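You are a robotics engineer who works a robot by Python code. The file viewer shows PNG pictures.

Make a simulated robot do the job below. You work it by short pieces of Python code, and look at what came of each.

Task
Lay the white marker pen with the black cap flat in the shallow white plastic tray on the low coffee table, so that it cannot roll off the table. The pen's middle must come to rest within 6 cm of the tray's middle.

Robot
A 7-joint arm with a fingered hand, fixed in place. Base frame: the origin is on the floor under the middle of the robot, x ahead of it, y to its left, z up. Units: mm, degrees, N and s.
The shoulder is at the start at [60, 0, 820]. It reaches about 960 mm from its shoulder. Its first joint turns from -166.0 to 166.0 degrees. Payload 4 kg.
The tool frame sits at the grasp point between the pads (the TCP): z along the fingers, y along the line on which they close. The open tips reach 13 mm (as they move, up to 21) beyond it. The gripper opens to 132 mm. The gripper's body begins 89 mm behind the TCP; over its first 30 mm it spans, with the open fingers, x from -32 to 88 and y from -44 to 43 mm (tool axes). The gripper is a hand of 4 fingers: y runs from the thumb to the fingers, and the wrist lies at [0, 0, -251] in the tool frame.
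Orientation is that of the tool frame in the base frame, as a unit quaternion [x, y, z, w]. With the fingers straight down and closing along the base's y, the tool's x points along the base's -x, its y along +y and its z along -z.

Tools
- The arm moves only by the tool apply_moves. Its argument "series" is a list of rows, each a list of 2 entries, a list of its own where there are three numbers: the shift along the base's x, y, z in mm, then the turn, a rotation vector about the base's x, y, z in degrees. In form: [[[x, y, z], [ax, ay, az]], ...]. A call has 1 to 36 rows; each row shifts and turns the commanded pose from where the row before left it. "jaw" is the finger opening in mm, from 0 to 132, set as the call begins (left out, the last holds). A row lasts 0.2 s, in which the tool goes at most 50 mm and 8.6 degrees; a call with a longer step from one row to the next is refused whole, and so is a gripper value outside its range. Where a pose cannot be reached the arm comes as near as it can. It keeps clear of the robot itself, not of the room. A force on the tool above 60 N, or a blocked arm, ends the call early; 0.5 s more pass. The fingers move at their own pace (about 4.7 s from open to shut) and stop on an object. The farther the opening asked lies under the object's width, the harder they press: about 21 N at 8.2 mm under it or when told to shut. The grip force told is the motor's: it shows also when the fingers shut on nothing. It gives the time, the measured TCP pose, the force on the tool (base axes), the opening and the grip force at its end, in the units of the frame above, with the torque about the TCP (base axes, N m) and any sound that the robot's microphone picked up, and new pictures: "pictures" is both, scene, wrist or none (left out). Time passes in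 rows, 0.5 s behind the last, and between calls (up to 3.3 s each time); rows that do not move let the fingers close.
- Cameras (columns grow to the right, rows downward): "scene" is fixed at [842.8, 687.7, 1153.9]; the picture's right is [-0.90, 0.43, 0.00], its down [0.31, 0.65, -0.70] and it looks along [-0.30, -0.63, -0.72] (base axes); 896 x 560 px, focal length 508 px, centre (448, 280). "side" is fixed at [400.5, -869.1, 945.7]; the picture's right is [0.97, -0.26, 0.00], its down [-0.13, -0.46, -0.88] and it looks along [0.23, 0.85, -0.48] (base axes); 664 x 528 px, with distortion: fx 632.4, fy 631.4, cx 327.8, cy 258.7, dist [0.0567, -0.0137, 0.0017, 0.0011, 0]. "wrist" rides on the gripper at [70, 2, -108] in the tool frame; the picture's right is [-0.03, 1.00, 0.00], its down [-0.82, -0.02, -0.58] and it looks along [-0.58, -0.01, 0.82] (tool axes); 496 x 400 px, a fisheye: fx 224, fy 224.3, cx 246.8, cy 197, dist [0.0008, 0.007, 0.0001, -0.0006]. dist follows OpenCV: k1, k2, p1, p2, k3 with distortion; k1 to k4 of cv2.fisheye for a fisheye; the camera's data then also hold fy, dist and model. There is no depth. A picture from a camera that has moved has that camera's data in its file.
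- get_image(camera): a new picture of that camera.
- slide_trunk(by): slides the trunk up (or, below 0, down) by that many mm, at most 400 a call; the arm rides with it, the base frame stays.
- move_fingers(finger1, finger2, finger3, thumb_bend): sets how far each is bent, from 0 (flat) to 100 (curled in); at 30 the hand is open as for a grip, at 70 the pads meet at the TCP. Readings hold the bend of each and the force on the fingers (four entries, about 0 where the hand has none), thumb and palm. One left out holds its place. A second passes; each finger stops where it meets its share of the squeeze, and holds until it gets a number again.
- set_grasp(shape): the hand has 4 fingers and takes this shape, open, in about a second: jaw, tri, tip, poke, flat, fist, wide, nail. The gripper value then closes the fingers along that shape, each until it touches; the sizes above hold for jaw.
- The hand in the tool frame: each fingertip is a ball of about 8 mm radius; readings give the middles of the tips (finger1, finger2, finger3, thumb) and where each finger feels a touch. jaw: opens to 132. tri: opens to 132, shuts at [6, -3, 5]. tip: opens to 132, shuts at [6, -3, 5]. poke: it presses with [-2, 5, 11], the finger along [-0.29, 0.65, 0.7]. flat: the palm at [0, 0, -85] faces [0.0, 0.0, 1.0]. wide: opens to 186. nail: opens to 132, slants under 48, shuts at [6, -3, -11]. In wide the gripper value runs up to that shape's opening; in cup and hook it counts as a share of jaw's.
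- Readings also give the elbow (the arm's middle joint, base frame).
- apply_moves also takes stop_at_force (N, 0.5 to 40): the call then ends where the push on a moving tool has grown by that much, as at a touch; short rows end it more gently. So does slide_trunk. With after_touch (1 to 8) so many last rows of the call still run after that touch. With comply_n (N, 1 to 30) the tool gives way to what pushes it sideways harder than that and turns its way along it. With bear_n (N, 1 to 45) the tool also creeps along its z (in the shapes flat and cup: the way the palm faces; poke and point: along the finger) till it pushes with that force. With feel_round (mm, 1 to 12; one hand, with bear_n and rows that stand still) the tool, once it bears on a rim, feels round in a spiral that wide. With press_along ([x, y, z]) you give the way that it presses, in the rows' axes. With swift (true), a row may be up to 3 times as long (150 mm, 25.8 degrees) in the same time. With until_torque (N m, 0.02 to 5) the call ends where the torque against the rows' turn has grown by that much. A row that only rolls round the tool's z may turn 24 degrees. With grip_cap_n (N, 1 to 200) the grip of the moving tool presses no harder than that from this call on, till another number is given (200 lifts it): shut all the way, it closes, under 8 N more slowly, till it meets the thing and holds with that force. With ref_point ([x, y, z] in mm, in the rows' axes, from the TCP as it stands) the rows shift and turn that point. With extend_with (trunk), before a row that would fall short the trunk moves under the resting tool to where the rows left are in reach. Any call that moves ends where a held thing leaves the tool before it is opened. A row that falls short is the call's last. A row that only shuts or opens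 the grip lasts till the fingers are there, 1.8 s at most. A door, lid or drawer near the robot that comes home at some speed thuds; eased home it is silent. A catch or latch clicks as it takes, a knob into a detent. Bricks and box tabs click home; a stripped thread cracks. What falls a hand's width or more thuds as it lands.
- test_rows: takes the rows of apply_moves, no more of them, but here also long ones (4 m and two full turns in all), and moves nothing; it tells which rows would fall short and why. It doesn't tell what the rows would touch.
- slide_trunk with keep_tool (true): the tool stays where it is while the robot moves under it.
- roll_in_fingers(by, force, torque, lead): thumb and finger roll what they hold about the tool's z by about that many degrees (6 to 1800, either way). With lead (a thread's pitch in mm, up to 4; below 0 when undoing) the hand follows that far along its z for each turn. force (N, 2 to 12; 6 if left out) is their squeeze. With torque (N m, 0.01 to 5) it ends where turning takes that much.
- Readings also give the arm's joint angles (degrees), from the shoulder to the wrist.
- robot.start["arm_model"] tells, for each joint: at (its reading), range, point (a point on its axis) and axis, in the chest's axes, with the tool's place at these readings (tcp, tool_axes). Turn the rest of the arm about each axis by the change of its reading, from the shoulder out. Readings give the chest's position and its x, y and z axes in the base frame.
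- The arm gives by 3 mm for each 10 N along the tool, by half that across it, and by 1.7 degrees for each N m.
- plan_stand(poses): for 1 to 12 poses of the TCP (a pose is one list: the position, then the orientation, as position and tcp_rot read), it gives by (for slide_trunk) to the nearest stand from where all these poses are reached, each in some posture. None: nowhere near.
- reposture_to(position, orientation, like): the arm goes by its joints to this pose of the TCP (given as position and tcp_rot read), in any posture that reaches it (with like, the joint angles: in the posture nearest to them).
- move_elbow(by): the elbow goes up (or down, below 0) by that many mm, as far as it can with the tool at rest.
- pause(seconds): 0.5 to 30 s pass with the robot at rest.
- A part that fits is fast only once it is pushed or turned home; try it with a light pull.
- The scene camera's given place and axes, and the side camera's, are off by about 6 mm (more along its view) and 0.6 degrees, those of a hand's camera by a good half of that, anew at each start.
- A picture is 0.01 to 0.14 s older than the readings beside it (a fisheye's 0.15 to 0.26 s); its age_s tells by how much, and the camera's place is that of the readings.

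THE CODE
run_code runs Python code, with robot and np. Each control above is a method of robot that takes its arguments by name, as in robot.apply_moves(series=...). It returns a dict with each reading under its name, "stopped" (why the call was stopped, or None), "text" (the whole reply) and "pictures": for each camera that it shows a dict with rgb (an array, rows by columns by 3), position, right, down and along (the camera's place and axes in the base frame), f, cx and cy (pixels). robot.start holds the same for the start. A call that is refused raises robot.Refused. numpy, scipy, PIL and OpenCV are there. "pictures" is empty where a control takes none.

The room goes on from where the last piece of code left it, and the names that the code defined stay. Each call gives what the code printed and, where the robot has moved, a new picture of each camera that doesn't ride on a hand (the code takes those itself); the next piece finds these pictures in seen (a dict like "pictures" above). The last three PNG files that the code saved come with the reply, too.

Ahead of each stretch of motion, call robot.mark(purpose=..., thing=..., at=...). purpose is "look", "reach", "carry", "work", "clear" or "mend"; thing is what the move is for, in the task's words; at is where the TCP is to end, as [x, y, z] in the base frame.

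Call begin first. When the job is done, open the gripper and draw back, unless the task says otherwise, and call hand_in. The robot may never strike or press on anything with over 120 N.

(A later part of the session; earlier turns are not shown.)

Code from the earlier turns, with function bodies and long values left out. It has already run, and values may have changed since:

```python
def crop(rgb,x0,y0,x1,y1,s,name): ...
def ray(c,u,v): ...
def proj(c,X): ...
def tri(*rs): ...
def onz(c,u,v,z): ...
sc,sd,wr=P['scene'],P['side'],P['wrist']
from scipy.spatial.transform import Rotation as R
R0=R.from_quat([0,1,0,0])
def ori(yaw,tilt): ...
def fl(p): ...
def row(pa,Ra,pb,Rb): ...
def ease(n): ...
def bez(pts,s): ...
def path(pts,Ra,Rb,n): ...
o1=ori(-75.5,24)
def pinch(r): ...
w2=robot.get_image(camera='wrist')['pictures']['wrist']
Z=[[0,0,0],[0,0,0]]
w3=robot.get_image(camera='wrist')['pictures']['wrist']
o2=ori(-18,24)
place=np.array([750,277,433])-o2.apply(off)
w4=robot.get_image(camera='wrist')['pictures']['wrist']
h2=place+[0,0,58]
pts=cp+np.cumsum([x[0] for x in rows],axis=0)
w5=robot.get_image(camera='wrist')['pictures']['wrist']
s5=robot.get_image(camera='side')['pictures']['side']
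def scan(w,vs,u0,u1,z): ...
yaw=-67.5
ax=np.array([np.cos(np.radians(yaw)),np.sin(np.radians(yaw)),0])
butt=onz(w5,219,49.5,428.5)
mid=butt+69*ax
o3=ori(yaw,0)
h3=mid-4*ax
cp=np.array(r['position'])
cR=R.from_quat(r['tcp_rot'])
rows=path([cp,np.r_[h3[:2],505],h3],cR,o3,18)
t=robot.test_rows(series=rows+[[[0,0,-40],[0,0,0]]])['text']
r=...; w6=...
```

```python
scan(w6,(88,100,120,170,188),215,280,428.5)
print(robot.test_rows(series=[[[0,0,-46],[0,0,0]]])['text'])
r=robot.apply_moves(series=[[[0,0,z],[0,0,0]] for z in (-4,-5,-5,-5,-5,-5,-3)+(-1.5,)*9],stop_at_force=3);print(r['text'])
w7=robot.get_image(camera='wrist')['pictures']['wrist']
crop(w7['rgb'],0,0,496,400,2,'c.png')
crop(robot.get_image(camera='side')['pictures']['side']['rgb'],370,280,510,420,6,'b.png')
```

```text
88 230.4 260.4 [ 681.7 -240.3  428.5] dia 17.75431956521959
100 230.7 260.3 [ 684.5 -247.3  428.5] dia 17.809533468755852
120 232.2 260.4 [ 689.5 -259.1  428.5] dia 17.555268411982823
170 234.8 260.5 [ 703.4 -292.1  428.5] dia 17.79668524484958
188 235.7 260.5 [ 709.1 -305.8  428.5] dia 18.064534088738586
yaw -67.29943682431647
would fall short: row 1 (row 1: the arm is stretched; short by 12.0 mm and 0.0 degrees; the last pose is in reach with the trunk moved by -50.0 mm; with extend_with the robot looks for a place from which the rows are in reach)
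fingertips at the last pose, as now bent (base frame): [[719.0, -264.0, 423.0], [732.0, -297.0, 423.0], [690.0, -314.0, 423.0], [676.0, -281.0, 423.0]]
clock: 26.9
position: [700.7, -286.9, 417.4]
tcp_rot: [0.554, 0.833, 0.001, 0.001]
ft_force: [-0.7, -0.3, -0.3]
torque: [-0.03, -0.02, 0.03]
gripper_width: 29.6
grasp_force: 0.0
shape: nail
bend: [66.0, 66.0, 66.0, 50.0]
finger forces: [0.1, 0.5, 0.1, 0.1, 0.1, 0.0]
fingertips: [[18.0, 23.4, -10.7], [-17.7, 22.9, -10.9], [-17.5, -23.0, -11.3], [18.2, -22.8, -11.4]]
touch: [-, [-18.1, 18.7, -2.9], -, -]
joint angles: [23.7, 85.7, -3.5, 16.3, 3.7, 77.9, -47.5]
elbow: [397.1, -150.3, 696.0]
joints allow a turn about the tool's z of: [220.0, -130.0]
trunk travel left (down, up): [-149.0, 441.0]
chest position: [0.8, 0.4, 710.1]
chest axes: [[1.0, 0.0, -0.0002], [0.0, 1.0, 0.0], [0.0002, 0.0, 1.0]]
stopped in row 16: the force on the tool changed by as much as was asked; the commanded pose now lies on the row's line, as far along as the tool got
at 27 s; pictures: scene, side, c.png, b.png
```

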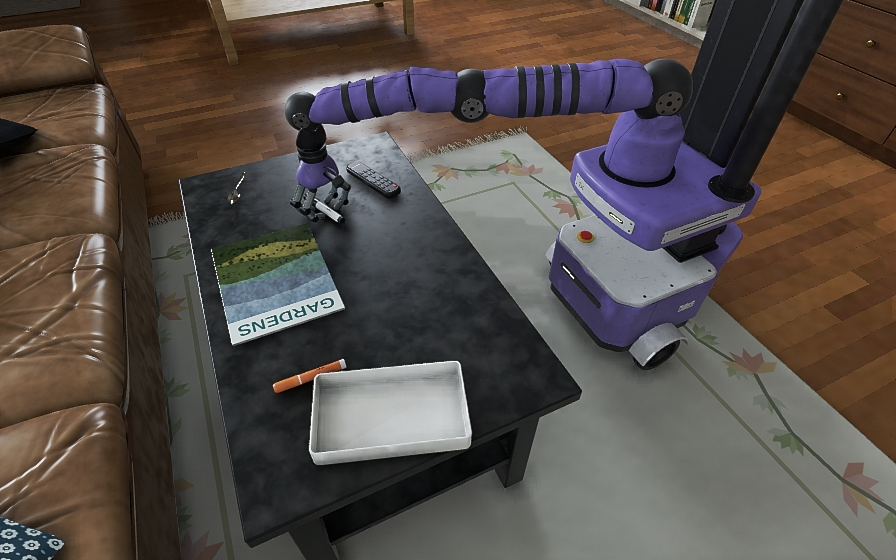

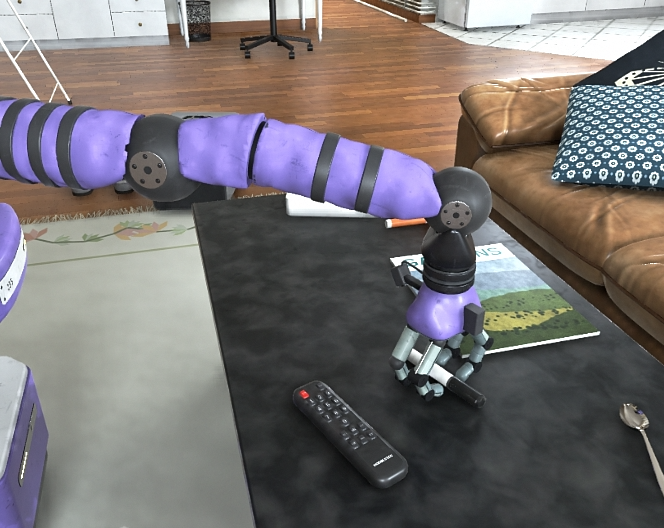

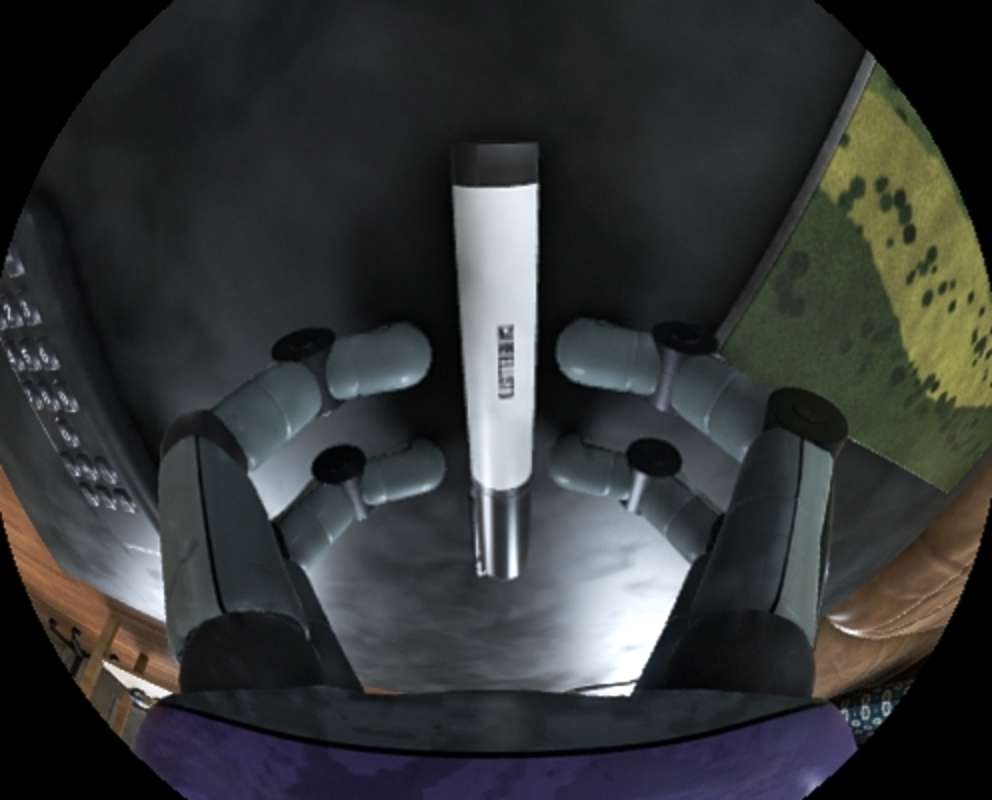

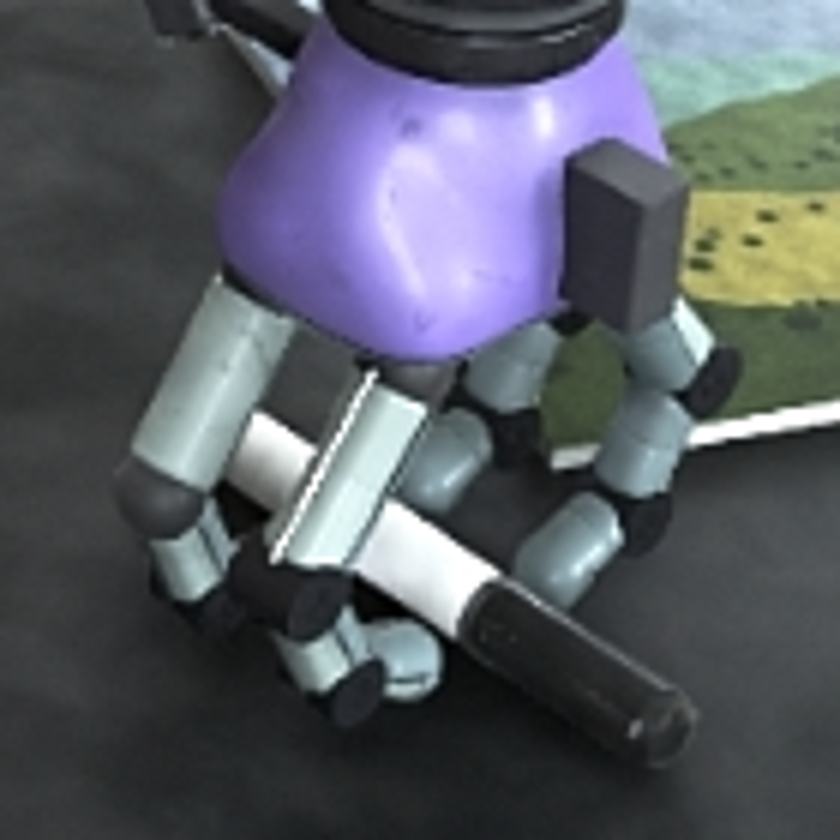

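```python
r=robot.apply_moves(series=[Z]*6,jaw=0,grip_cap_n=7,bear_n=3);print(r['text'])
w8=robot.get_image(camera='wrist')['pictures']['wrist']
crop(w8['rgb'],0,0,496,400,2,'c.png')
crop(robot.get_image(camera='side')['pictures']['side']['rgb'],370,280,510,420,6,'b.png')
```

```text
clock: 29.7
position: [701.9, -288.3, 416.8]
tcp_rot: [0.554, 0.833, 0.0, 0.002]
ft_force: [0.2, 1.0, 3.1]
mean force: [-0.63, 0.04, 2.94]
torque: [-0.05, 0.03, -0.02]
gripper_width: 14.1
grasp_force: 6.9
shape: nail
bend: [73.0, 72.0, 72.0, 55.0]
finger forces: [5.1, 6.7, 7.5, 0.0, 5.3, 0.0]
fingertips: [[17.7, 12.8, -12.2], [-18.0, 14.5, -12.3], [-17.5, -14.4, -12.6], [17.9, -14.8, -12.2]]
touch: [[18.1, 7.0, -12.0], [-19.0, 8.9, -11.3], [-19.3, -9.9, -11.0], [18.1, -10.6, -10.9]]
joint angles: [23.8, 87.4, -3.6, 12.9, 3.6, 79.5, -47.3]
elbow: [400.1, -150.7, 686.0]
joints allow a turn about the tool's z of: [220.0, -130.0]
trunk travel left (down, up): [-149.0, 441.0]
chest position: [0.6, 0.5, 710.2]
chest axes: [[1.0, 0.0, 0.0], [0.0, 1.0, -0.0001], [0.0, 0.0001, 1.0]]
at 30 s; pictures: scene, side, c.png, b.png
```

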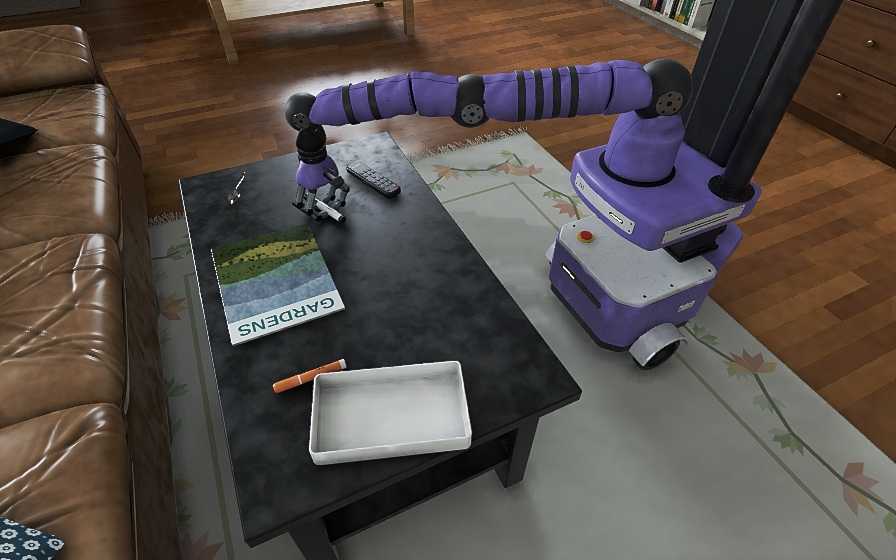

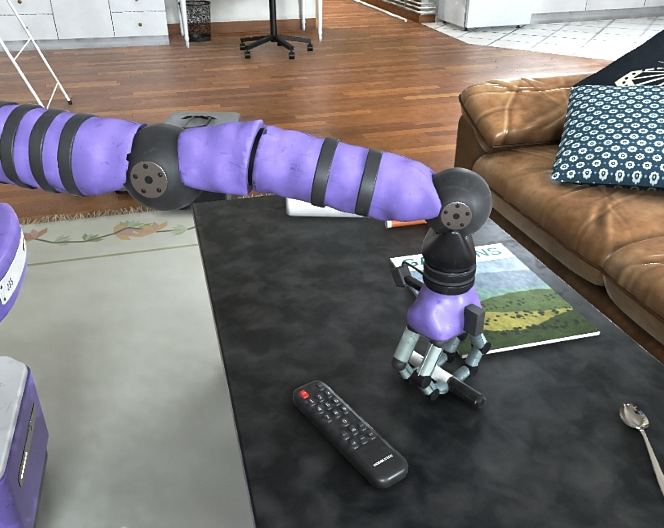

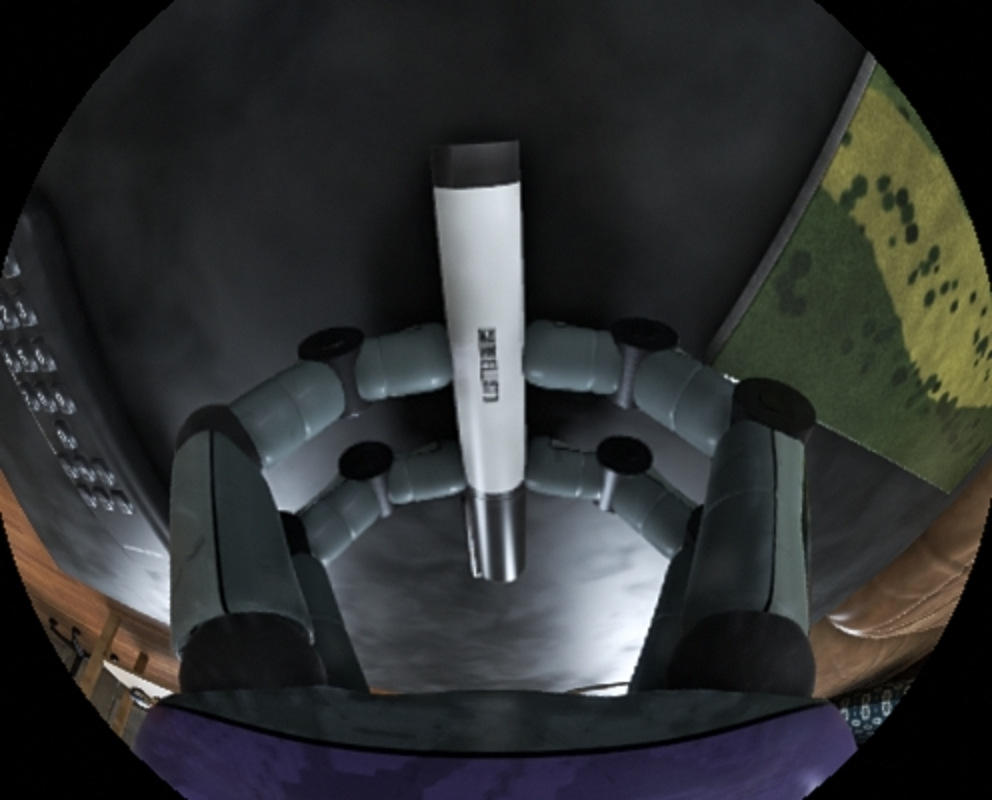

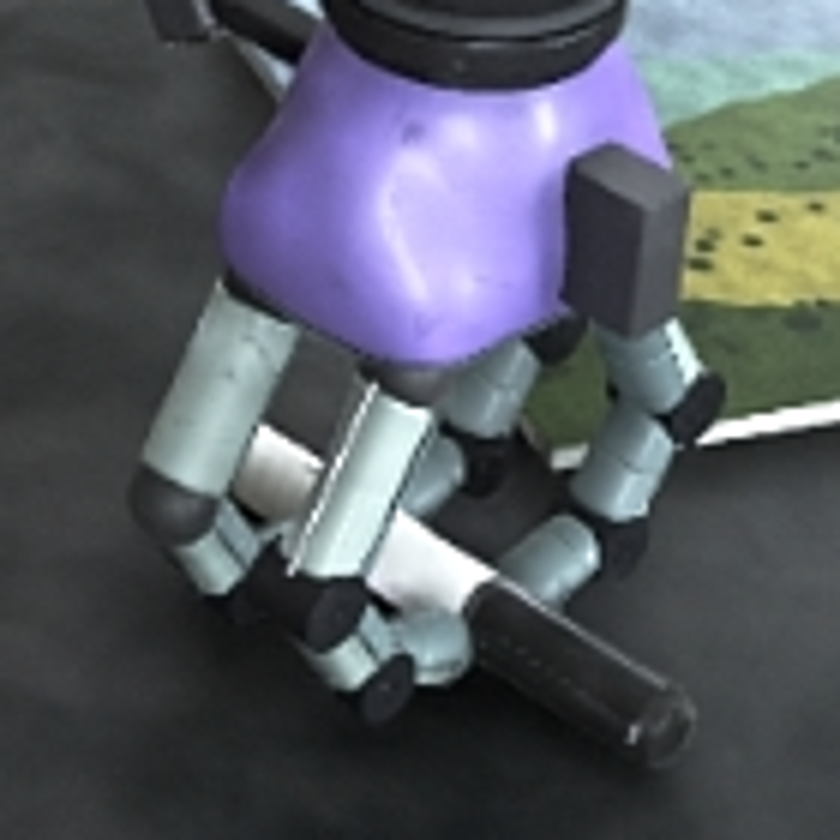

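```python
pen_t=np.array([-4.5,-0.5,-12.])
o4=R.from_euler('z',-24,degrees=True)*R.from_euler('y',-2.5,degrees=True)*R.from_euler('x',7,degrees=True)*R0
pen_goal=np.array([731,278,432.])
place=pen_goal-o4.apply(pen_t)
wpos=place+o4.apply([0,0,-251]);print(place,wpos,np.linalg.norm(wpos-[60,0,704]))
robot.mark(purpose='carry',thing='white marker pen with the black cap',at=fl(place))
r=robot.apply_moves(series=[[[-a*0.91,a*0.41,z],[0,0,0]] for a,z in ((0,4),(0.5,8),(1,8),(2,8),(2,6))]);print(r['text'])
w9=robot.get_image(camera='wrist')['pictures']['wrist']
crop(w9['rgb'],0,0,496,400,2,'c.png')
crop(robot.get_image(camera='side')['pictures']['side']['rgb'],370,260,510,400,6,'b.png')
```

```text
[728.16182243 281.40770783 419.96537182] [705.79270301 257.88302773 668.8573402 ] 696.2663842188869
clock: 31.1
position: [697.9, -286.0, 449.3]
tcp_rot: [0.554, 0.833, 0.002, 0.002]
ft_force: [-0.3, 0.1, -0.8]
torque: [0.01, 0.0, 0.01]
gripper_width: 14.1
grasp_force: 7.4
shape: nail
bend: [73.0, 72.0, 72.0, 55.0]
finger forces: [5.0, 5.6, 5.9, 0.0, 4.6, 0.0]
fingertips: [[17.7, 12.8, -12.2], [-18.0, 14.5, -12.3], [-18.4, -13.3, -10.6], [17.9, -14.8, -12.2]]
touch: [[17.6, 7.0, -12.9], [-20.0, 7.6, -12.6], [-18.1, -8.3, -12.2], [19.4, -10.6, -11.8]]
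joint angles: [23.2, 77.8, -4.4, 28.0, 4.5, 74.1, -48.1]
elbow: [396.0, -147.0, 745.9]
joints allow a turn about the tool's z of: [230.0, -130.0]
trunk travel left (down, up): [-149.0, 441.0]
chest position: [0.8, -1.1, 710.5]
chest axes: [[1.0, 0.0, -0.0003], [0.0, 1.0, 0.0001], [0.0003, -0.0001, 1.0]]
at 31 s; pictures: scene, side, c.png, b.png
```

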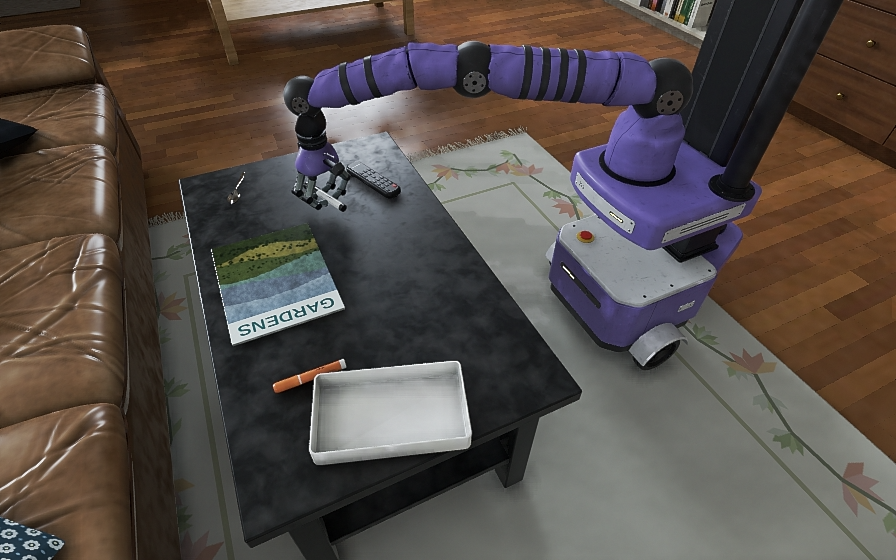

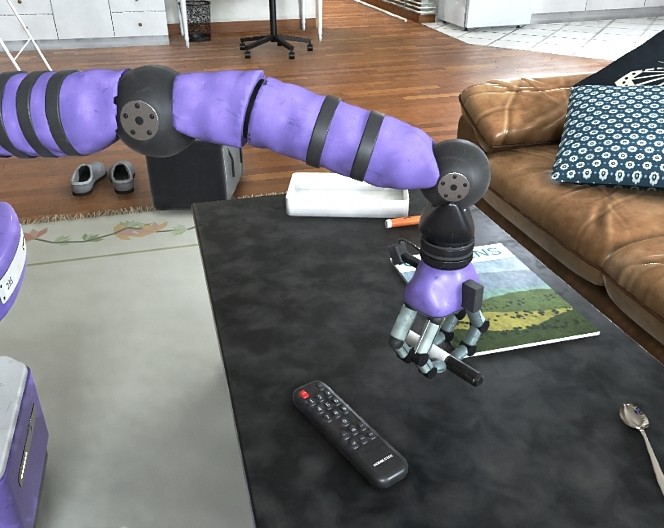

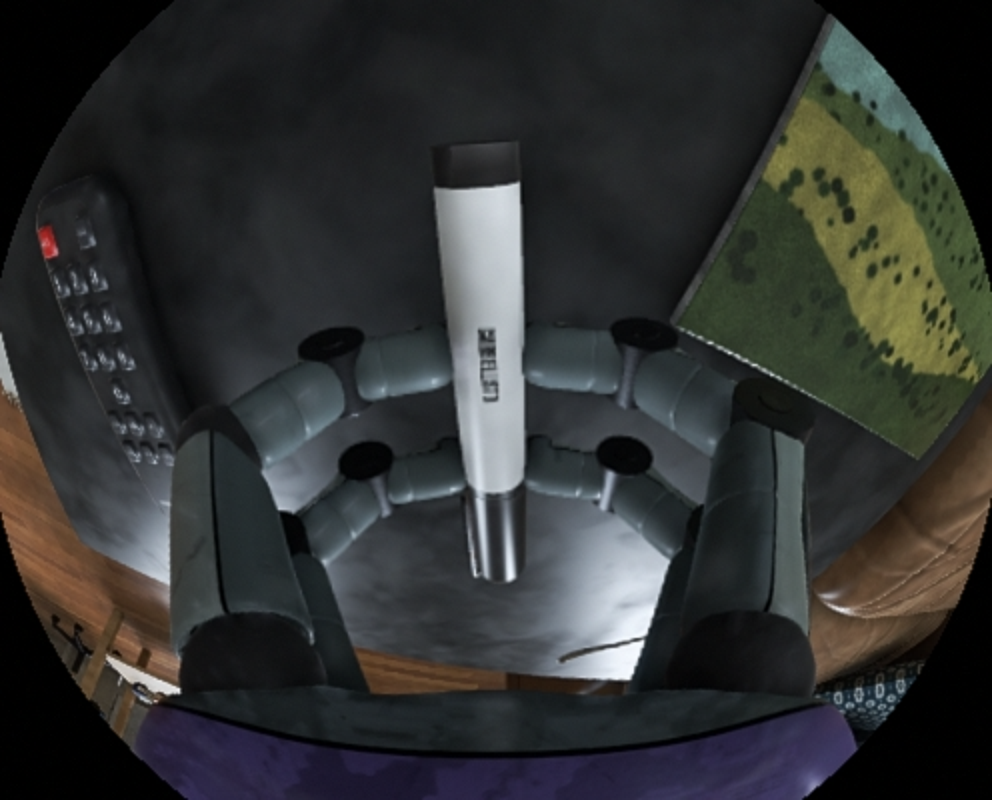

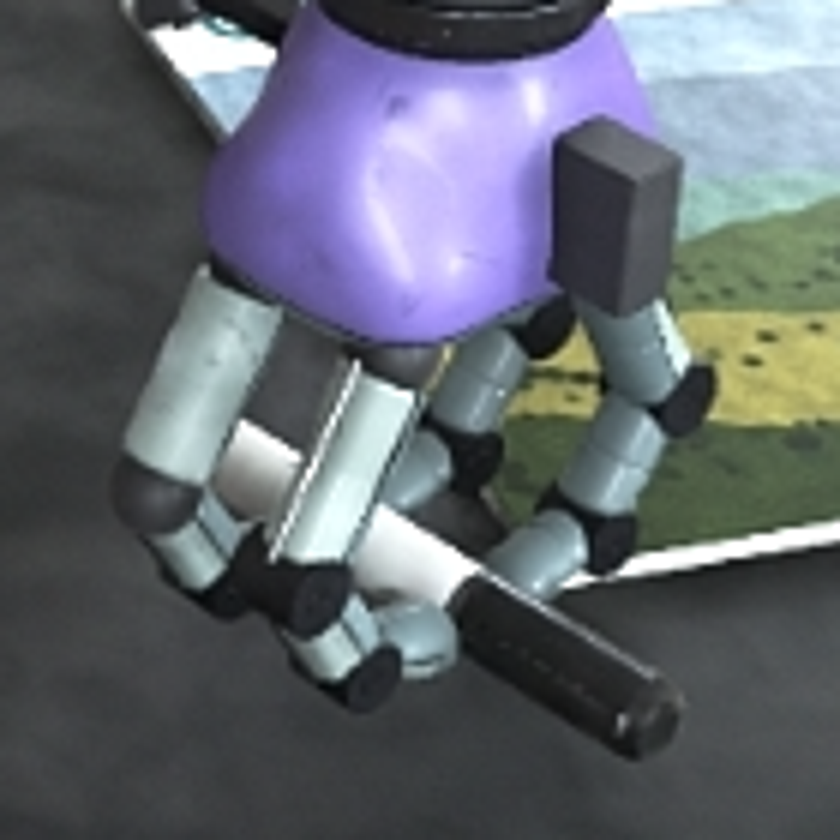

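```python
def tool_on_x(w,rr,u,v,x):
    Rm=R.from_quat(rr['tcp_rot']);o,d=ray(w,u,v);o=Rm.inv().apply(o-np.array(rr['position']));d=Rm.inv().apply(d)
    return (o+d*(x-o[0])/d[0]).round(1)
for nm,(u,v) in dict(pipc=(773,400),pipo=(812,415),pipi=(735,390),dipc=(644,330),dipo=(677,334),pipc30=(808,410),pipo30=(846,425),tdip=(331,341)).items():
    print(nm,[tool_on_x(w9,r,u/2,v/2,x) for x in (27,28.5)])
for nm,(u,v) in dict(tpo=(177,440),tpo30=(162,448),fo=(812,470),fo30=(834,480)).items():
    print(nm,[tool_on_x(w9,r,u/2,v/2,x) for x in (18,23)])
crop(w9['rgb'],248,130,448,350,4,'c.png')
crop(w7['rgb'],248,130,448,350,4,'b.png')
```

```text
pipc [array([ 27. ,  50.1, -49.9]), array([ 28.5,  48.4, -51.9])]
pipo [array([ 27. ,  56.6, -54.8]), array([ 28.5,  54.6, -56.6])]
pipi [array([ 27. ,  43.2, -46.5]), array([ 28.5,  41.7, -48.6])]
dipc [array([ 27. ,  31.7, -23.5]), array([ 28.5,  30.6, -26.4])]
dipo [array([ 27. ,  39. , -25.2]), array([ 28.5,  37.6, -28. ])]
pipc30 [array([ 27. ,  56.6, -53.3]), array([ 28.5,  54.6, -55.1])]
pipo30 [array([ 27. ,  63.1, -58.1]), array([ 28.5,  60.9, -59.8])]
tdip [array([ 27. , -36.1, -25.2]), array([ 28.5, -34.8, -28. ])]
tpo [array([ 18. , -68.9, -48.2]), array([ 23. , -62.3, -53.8])]
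tpo30 [array([ 18. , -71.8, -50.9]), array([ 23. , -64.8, -56.3])]
fo [array([ 18. ,  57.9, -59.9]), array([ 23. ,  52.4, -64.4])]
fo30 [array([ 18. ,  61.7, -63. ]), array([ 23. ,  55.8, -67.3])]
at 31 s; pictures: c.png, b.png
```

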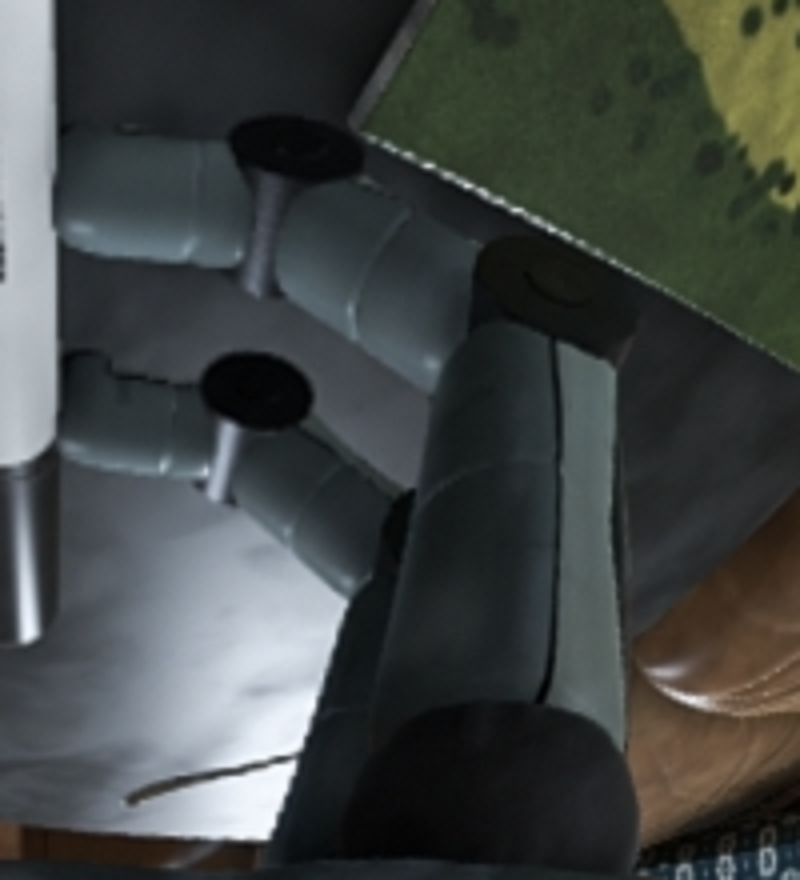

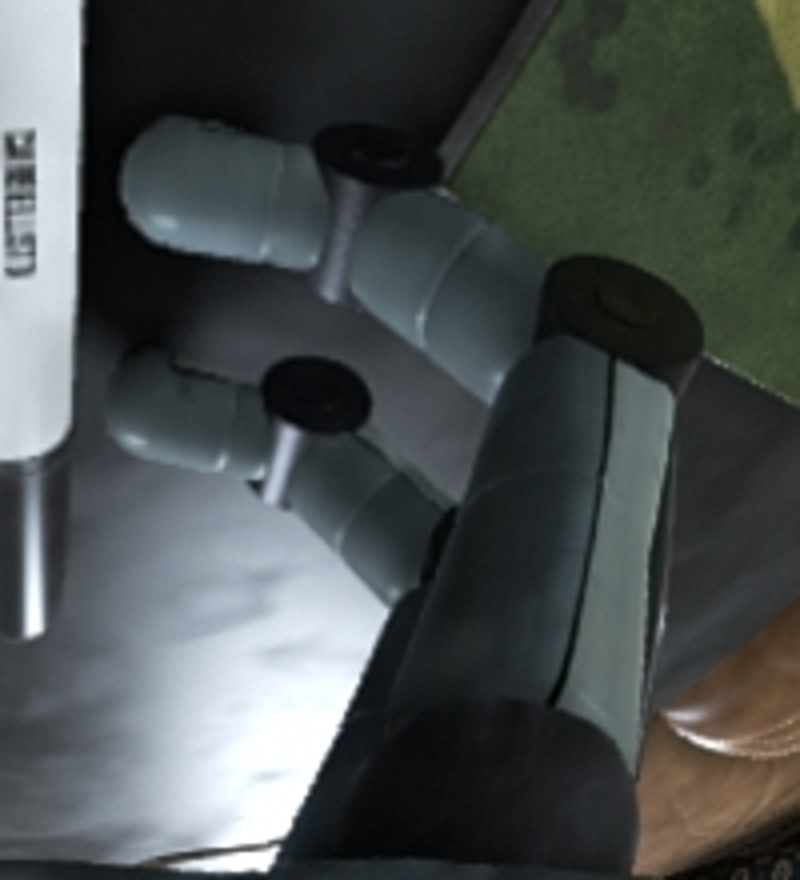

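```python
o4=R.from_euler('z',-18,degrees=True)*R.from_euler('y',-3,degrees=True)*R.from_euler('x',6.5,degrees=True)*R0
ta=np.array([np.cos(np.radians(-18)),np.sin(np.radians(-18)),0]);tb=np.array([-ta[1],ta[0],0])
pen_goal=np.array([750.5,276.5,432.])-24*ta+6*tb
place=pen_goal-o4.apply(pen_t)
wpos=place+o4.apply([0,0,-251]);print(place,np.linalg.norm(wpos-[60,0,704]))
robot.mark(purpose='carry',thing='white marker pen with the black cap',at=fl(place))
cp=np.array(r['position']);cR=R.from_quat(r['tcp_rot'])
h4=place+[0,0,62]
rows=path([cp,cp+[-15,50,60],h4+[-30,-90,50],h4],cR,o4,26)
pts=cp+np.cumsum([x[0] for x in rows],axis=0);print(pts[::3].round(),max(np.linalg.norm(x[0]) for x in rows))
t=robot.test_rows(series=rows+[[[0,0,-64],[0,0,0]]])['text'];print(t)
if t.startswith('every'):
    r=robot.apply_moves(series=rows);print(r['text'])
    w10=robot.get_image(camera='wrist')['pictures']['wrist']
    crop(w10['rgb'],0,0,496,400,2,'c.png')
```

```text
[726.41878903 292.58393157 419.91448983] 700.160260634688
[[ 697. -284.  451.]
 [ 694. -254.  469.]
 [ 692. -189.  486.]
 [ 693. -100.  500.]
 [ 696.    1.  508.]
 [ 702.  102.  509.]
 [ 709.  191.  505.]
 [ 718.  258.  494.]
 [ 726.  290.  483.]] 34.18695463124011
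every row is in reach
fingertips at the last pose, as now bent (base frame): [[712.0, 310.0, 430.0], [746.0, 299.0, 432.0], [738.0, 273.0, 428.0], [703.0, 283.0, 427.0]]
clock: 36.9
position: [724.4, 293.0, 480.5]
tcp_rot: [0.155, 0.986, 0.049, 0.036]
ft_force: [0.1, 0.3, -1.7]
torque: [-0.02, 0.01, 0.01]
gripper_width: 14.1
grasp_force: 6.9
shape: nail
bend: [73.0, 72.0, 72.0, 55.0]
finger forces: [4.8, 5.6, 6.0, 0.0, 4.6, 0.0]
fingertips: [[17.7, 12.8, -12.2], [-18.0, 14.5, -12.3], [-18.4, -13.3, -10.6], [17.9, -14.8, -12.2]]
touch: [[18.6, 7.2, -13.5], [-18.6, 8.4, -13.2], [-19.8, -8.4, -11.5], [19.2, -10.7, -11.3]]
joint angles: [-21.2, 75.7, 7.5, 27.3, -4.8, 70.6, -48.1]
elbow: [402.2, 138.1, 760.7]
joints allow a turn about the tool's z of: [230.0, -130.0]
trunk travel left (down, up): [-149.0, 441.0]
chest position: [0.8, -1.0, 710.5]
chest axes: [[1.0, 0.0, -0.0003], [0.0, 1.0, -0.0001], [0.0003, 0.0001, 1.0]]
at 37 s; pictures: scene, side, c.png
```

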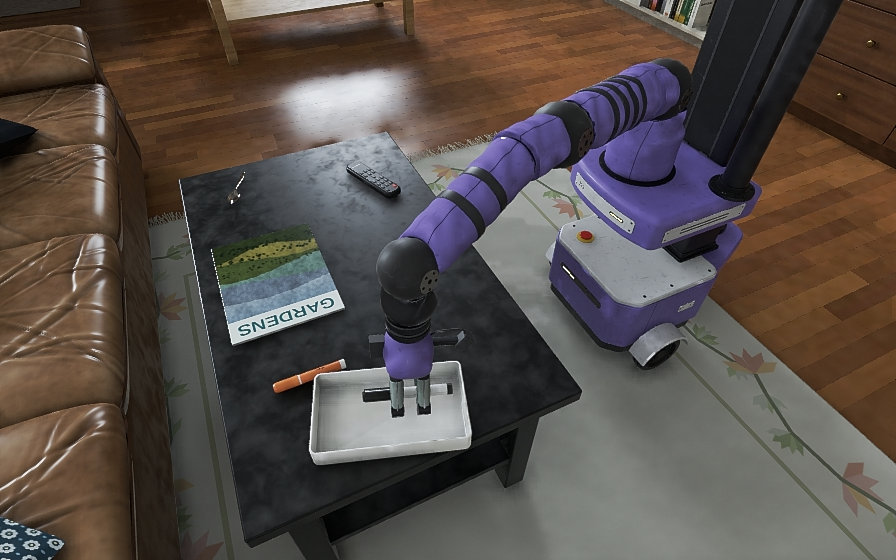

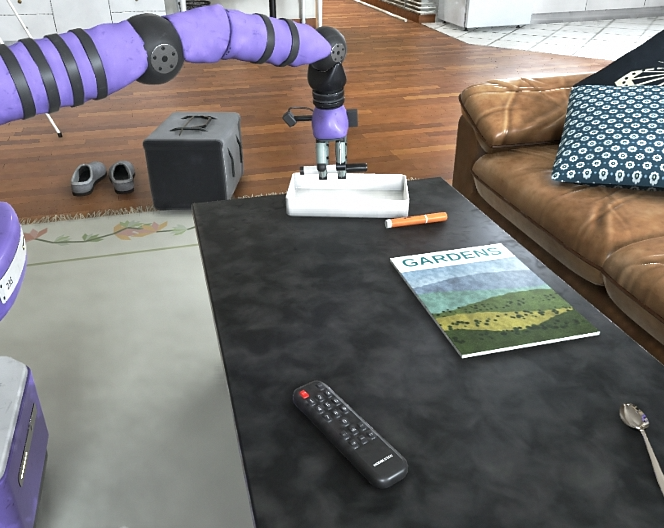

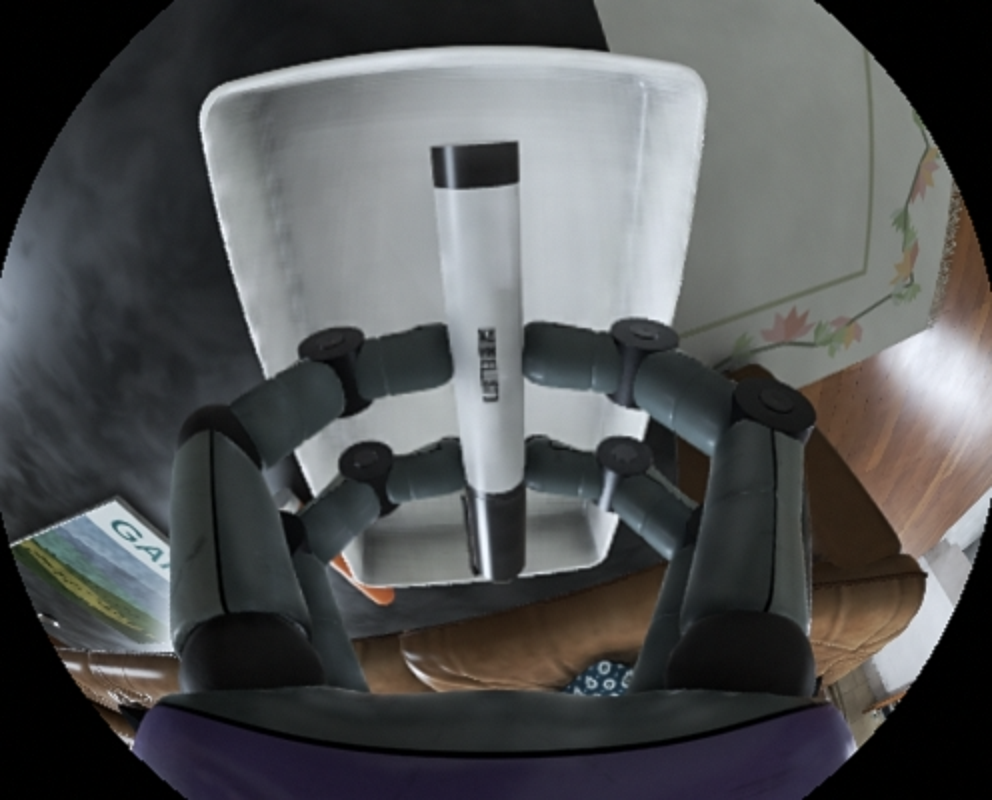

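```python
c0=np.array([750.5,276.5,0])
for nm,pp in dict(left=[(202,140),(222,240),(260,362),(300,470),(335,545)],right=[(707,120),(694,220),(678,300),(645,425),(612,540)],near=[(330,58),(480,45),(620,53)],far=[(420,586),(560,572)]).items():
    print(nm,[(round((onz(w10,u/2,v/2,462)-c0)@ta,1),round((onz(w10,u/2,v/2,462)-c0)@tb,1)) for u,v in pp])
Rm=R.from_quat(r['tcp_rot']);pm=np.array(r['position'])
for q in ([-4.5,-0.5,-12],[18,-60,-42],[18,-65,-50],[18,55,-36],[18,60,-42],[65,-2,-12]):
    X=pm+Rm.apply(q)-[0,0,59];print(q,round((X-c0)@ta,1),round((X-c0)@tb,1),X[2].round(1))
```

```text
left [(np.float64(-105.1), np.float64(-67.9)), (np.float64(-74.9), np.float64(-68.8)), (np.float64(-31.8), np.float64(-68.9)), (np.float64(20.8), np.float64(-70.4)), (np.float64(75.8), np.float64(-71.3))]
right [(np.float64(-102.3), np.float64(72.0)), (np.float64(-70.7), np.float64(72.1)), (np.float64(-42.7), np.float64(71.4)), (np.float64(13.0), np.float64(69.6)), (np.float64(96.6), np.float64(70.1))]
near [(np.float64(-118.9), np.float64(-29.2)), (np.float64(-118.4), np.float64(7.8)), (np.float64(-118.1), np.float64(44.1))]
far [(np.float64(122.8), np.float64(-35.7)), (np.float64(123.7), np.float64(44.0))]
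[-4.5, -0.5, -12] -26.1 5.8 433.6
[18, -60, -42] -49.9 -56.5 455.7
[18, -65, -50] -50.3 -62.4 463.1
[18, 55, -36] -50.2 58.4 462.2
[18, 60, -42] -50.5 62.8 468.7
[65, -2, -12] -95.5 4.4 429.6
at 37 s; pictures: none, as the robot has not moved
```

```python
d=2*tb+np.array([0,0,-50])
rows=path([pm,pm+[d[0],d[1],-15],pm+d],o4,o4,7)
r=robot.apply_moves(series=rows);print(r['position'],r['ft_force'],r['stopped'])
if not r['stopped']:
    r=robot.apply_moves(series=[[[0,0,-1.5],[0,0,0]]]*11,stop_at_force=2.0);print(r['text'])
w11=robot.get_image(camera='wrist')['pictures']['wrist']
crop(w11['rgb'],0,0,496,400,2,'c.png')
crop(robot.get_image(camera='scene')['pictures']['scene']['rgb'],290,335,490,480,5,'a.png')
```

```text
[724.4, 295.9, 430.9] [0.1, 0.6, 0.0] None
clock: 40.6
position: [726.0, 294.2, 422.1]
tcp_rot: [0.155, 0.986, 0.049, 0.036]
ft_force: [0.0, -0.9, 0.8]
torque: [0.0, 0.03, 0.0]
gripper_width: 14.0
grasp_force: 7.2
shape: nail
bend: [72.0, 72.0, 72.0, 55.0]
finger forces: [4.9, 5.4, 6.0, 0.0, 4.9, 0.0]
fingertips: [[17.7, 12.8, -12.2], [-18.0, 13.9, -11.4], [-18.4, -13.3, -10.6], [17.9, -14.8, -12.2]]
touch: [[18.0, 7.1, -11.8], [-19.7, 8.8, -11.7], [-18.1, -7.8, -11.7], [18.8, -10.2, -12.0]]
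joint angles: [-21.5, 82.3, 7.4, 23.5, -4.9, 67.9, -48.5]
elbow: [404.1, 138.3, 716.3]
joints allow a turn about the tool's z of: [230.0, -130.0]
trunk travel left (down, up): [-150.0, 440.0]
chest position: [0.8, -1.0, 710.5]
chest axes: [[1.0, 0.0, -0.0002], [0.0, 1.0, -0.0001], [0.0002, 0.0001, 1.0]]
stopped in row 8: the force on the tool changed by as much as was asked; the commanded pose now lies on the row's line, as far along as the tool got
at 41 s; pictures: scene, side, c.png, a.png
```

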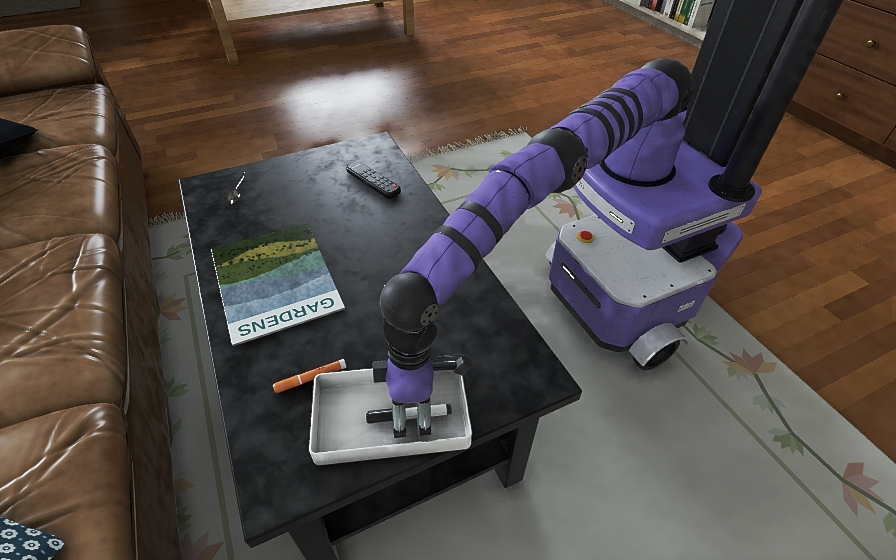

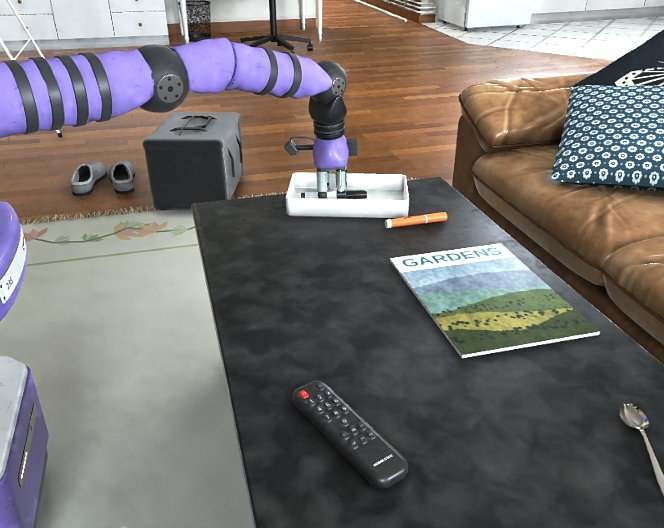

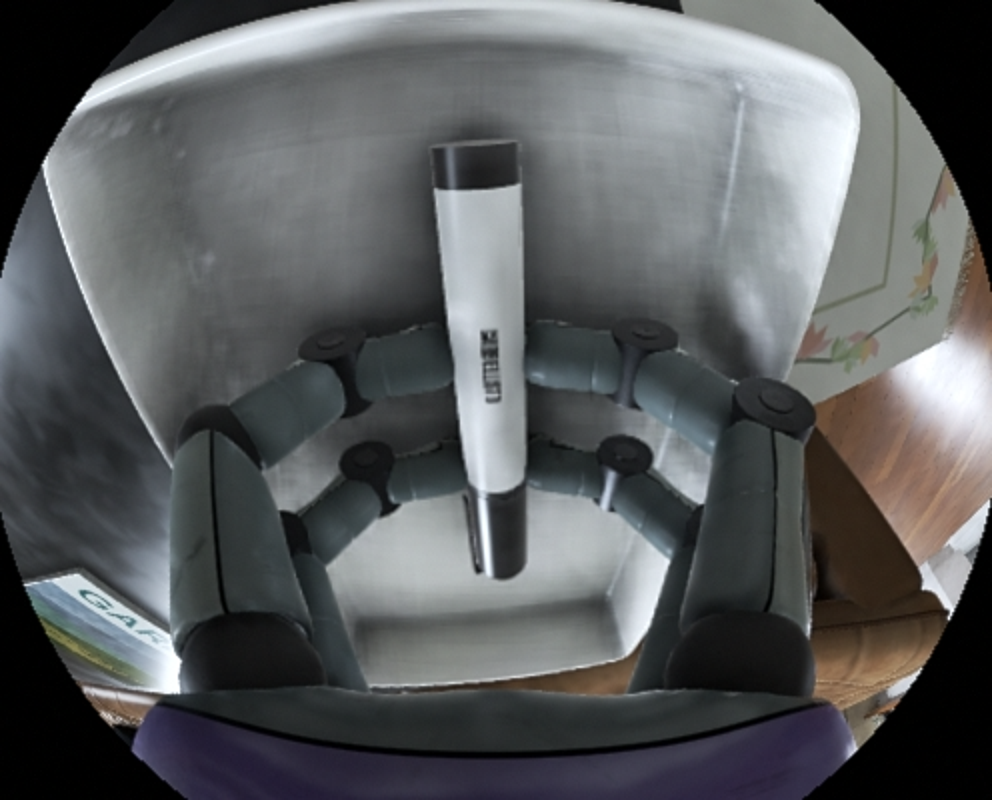

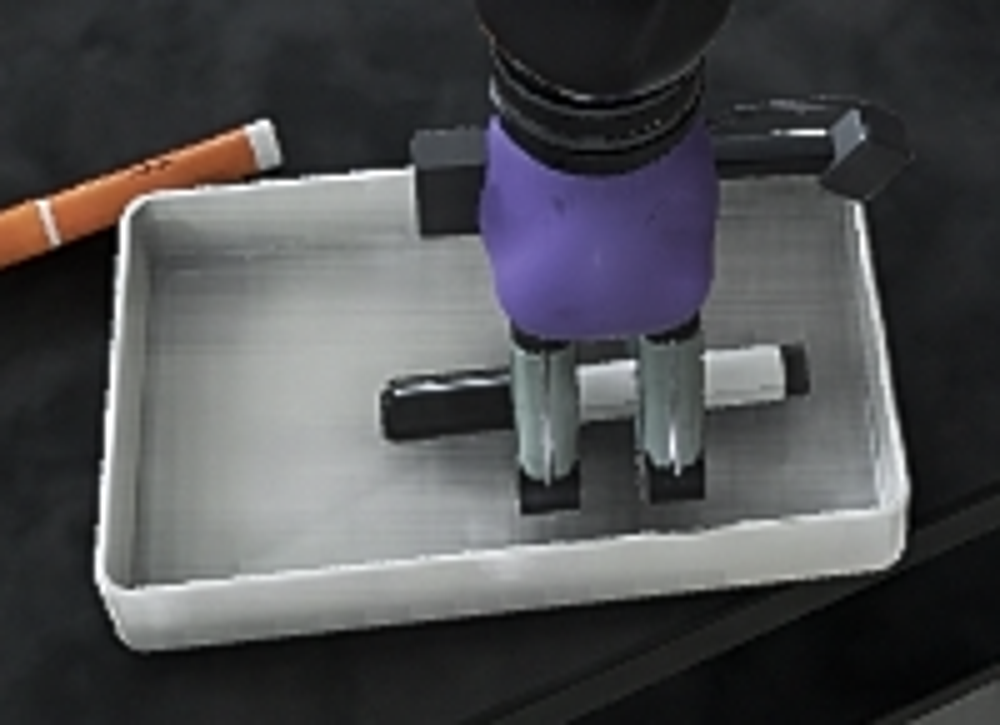

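```python
pm=np.array(r['position'])
end=pm+[-70,-25,150]
robot.mark(purpose='clear',thing='white marker pen with the black cap',at=fl(end))
r=robot.apply_moves(series=[Z]*2,jaw=27);print(r['text'])
w12=robot.get_image(camera='wrist')['pictures']['wrist']
crop(w12['rgb'],0,0,496,400,2,'c.png')
```

```text
clock: 42.0
position: [727.0, 293.7, 423.3]
tcp_rot: [0.155, 0.986, 0.049, 0.036]
ft_force: [0.3, 0.8, 2.5]
mean force: [-0.15, 0.4, 1.15]
torque: [-0.04, 0.04, -0.03]
gripper_width: 27.6
grasp_force: 0.1
shape: nail
bend: [67.0, 67.0, 67.0, 49.0]
finger forces: [0.2, 0.1, 0.0, 0.0, 2.8, 0.0]
fingertips: [[18.7, 21.1, -12.0], [-18.4, 21.5, -10.1], [-17.5, -20.9, -10.9], [18.1, -23.1, -10.1]]
touch: [-, -, -, [20.2, -25.4, -3.0]]
joint angles: [-21.5, 82.0, 7.4, 23.7, -4.9, 67.8, -48.4]
elbow: [402.5, 138.4, 721.9]
joints allow a turn about the tool's z of: [230.0, -130.0]
trunk travel left (down, up): [-150.0, 440.0]
chest position: [0.7, -1.0, 710.5]
chest axes: [[1.0, 0.0, -0.0001], [0.0, 1.0, 0.0], [0.0001, 0.0, 1.0]]
at 42 s; pictures: scene, side, c.png
```

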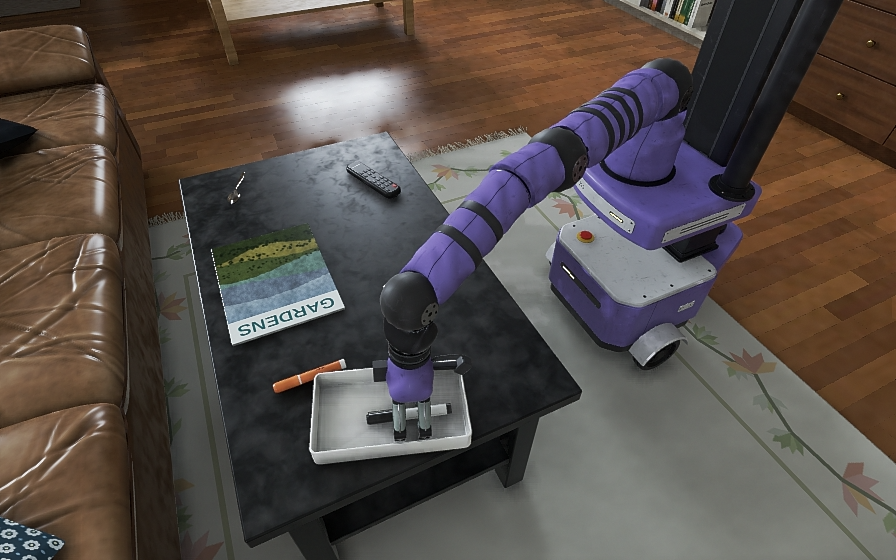

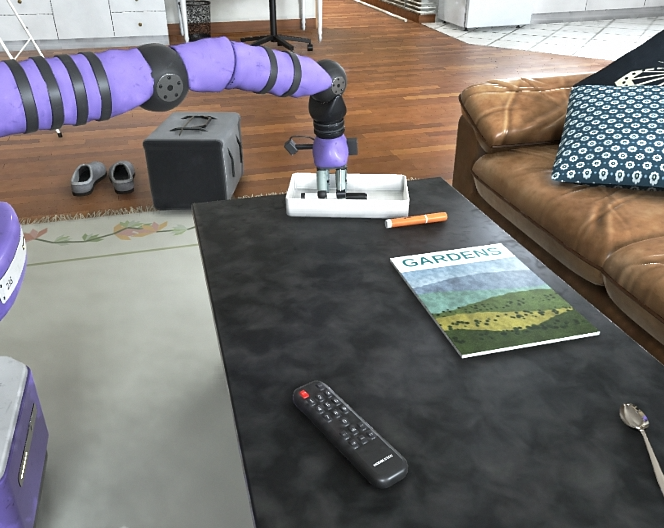

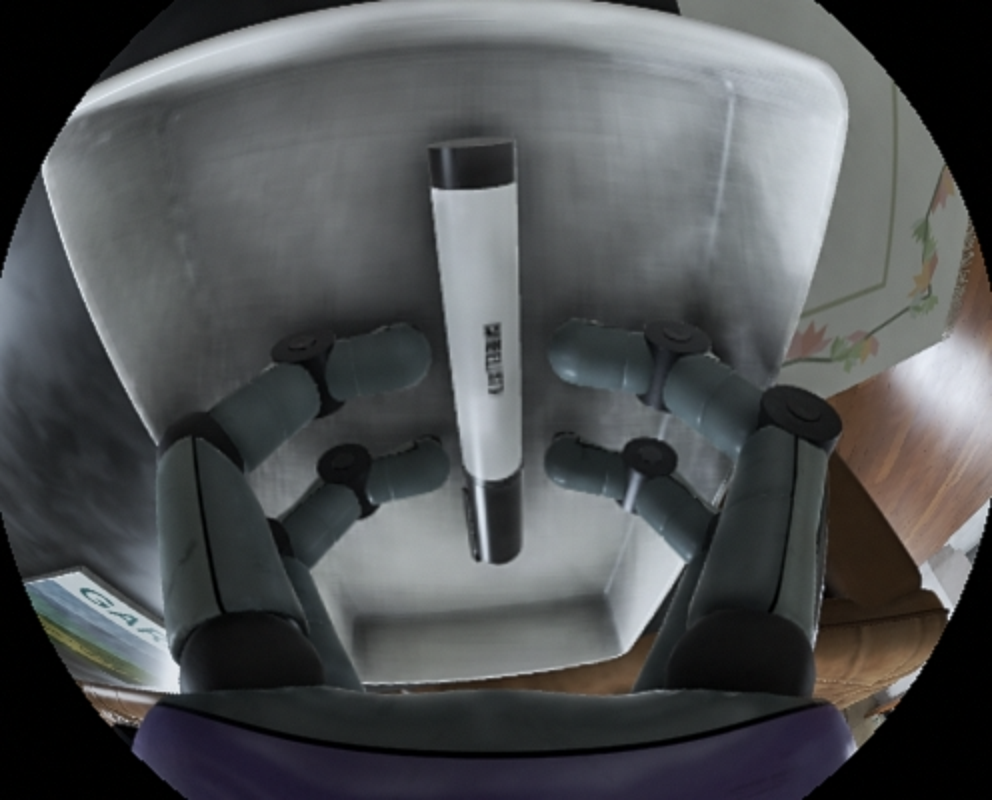

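```python
r=robot.apply_moves(series=[[[-a,0,z],[0,0,0]] for a,z in ((0,4),(0,9),(1,14),(2,18),(3,18))]);print(r['position'],r['stopped'],r['finger forces'])
pm=np.array(r['position'])
if not r['stopped']:
    r=robot.apply_moves(series=path([pm,pm+[-8,-2,55],end],o4,o4,10),jaw=90);print(r['text'])
w13=robot.get_image(camera='wrist')['pictures']['wrist']
crop(w13['rgb'],0,0,496,400,2,'c.png')
s13=robot.get_image(camera='scene')['pictures']['scene']
crop(s13['rgb'],290,345,490,480,5,'a.png')
crop(robot.get_image(camera='side')['pictures']['side']['rgb'],275,160,455,235,6,'b.png')
```

```text
[719.3, 297.5, 486.4] None [0.0, 0.1, 0.0, 0.0, 0.0, 0.0]
clock: 45.7
position: [658.1, 267.9, 570.4]
tcp_rot: [0.156, 0.986, 0.05, 0.037]
ft_force: [0.4, -0.6, 0.5]
torque: [-0.02, 0.01, 0.02]
gripper_width: 88.7
grasp_force: 0.0
shape: nail
bend: [43.0, 43.0, 43.0, 43.0]
finger forces: [0.0, 0.0, 0.0, 0.0, 0.1, 0.0]
fingertips: [[18.5, 53.0, 4.6], [-17.6, 52.8, 5.1], [-17.2, -51.7, 4.7], [17.8, -53.8, 5.0]]
joint angles: [-18.9, 50.3, 8.2, 63.8, -4.3, 59.5, -46.3]
elbow: [353.0, 105.2, 912.8]
joints allow a turn about the tool's z of: [240.0, -140.0]
trunk travel left (down, up): [-150.0, 440.0]
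chest position: [0.7, -1.0, 710.5]
chest axes: [[1.0, 0.0, -0.0002], [0.0, 1.0, -0.0001], [0.0002, 0.0001, 1.0]]
at 46 s; pictures: scene, side, c.png, a.png, b.png
```

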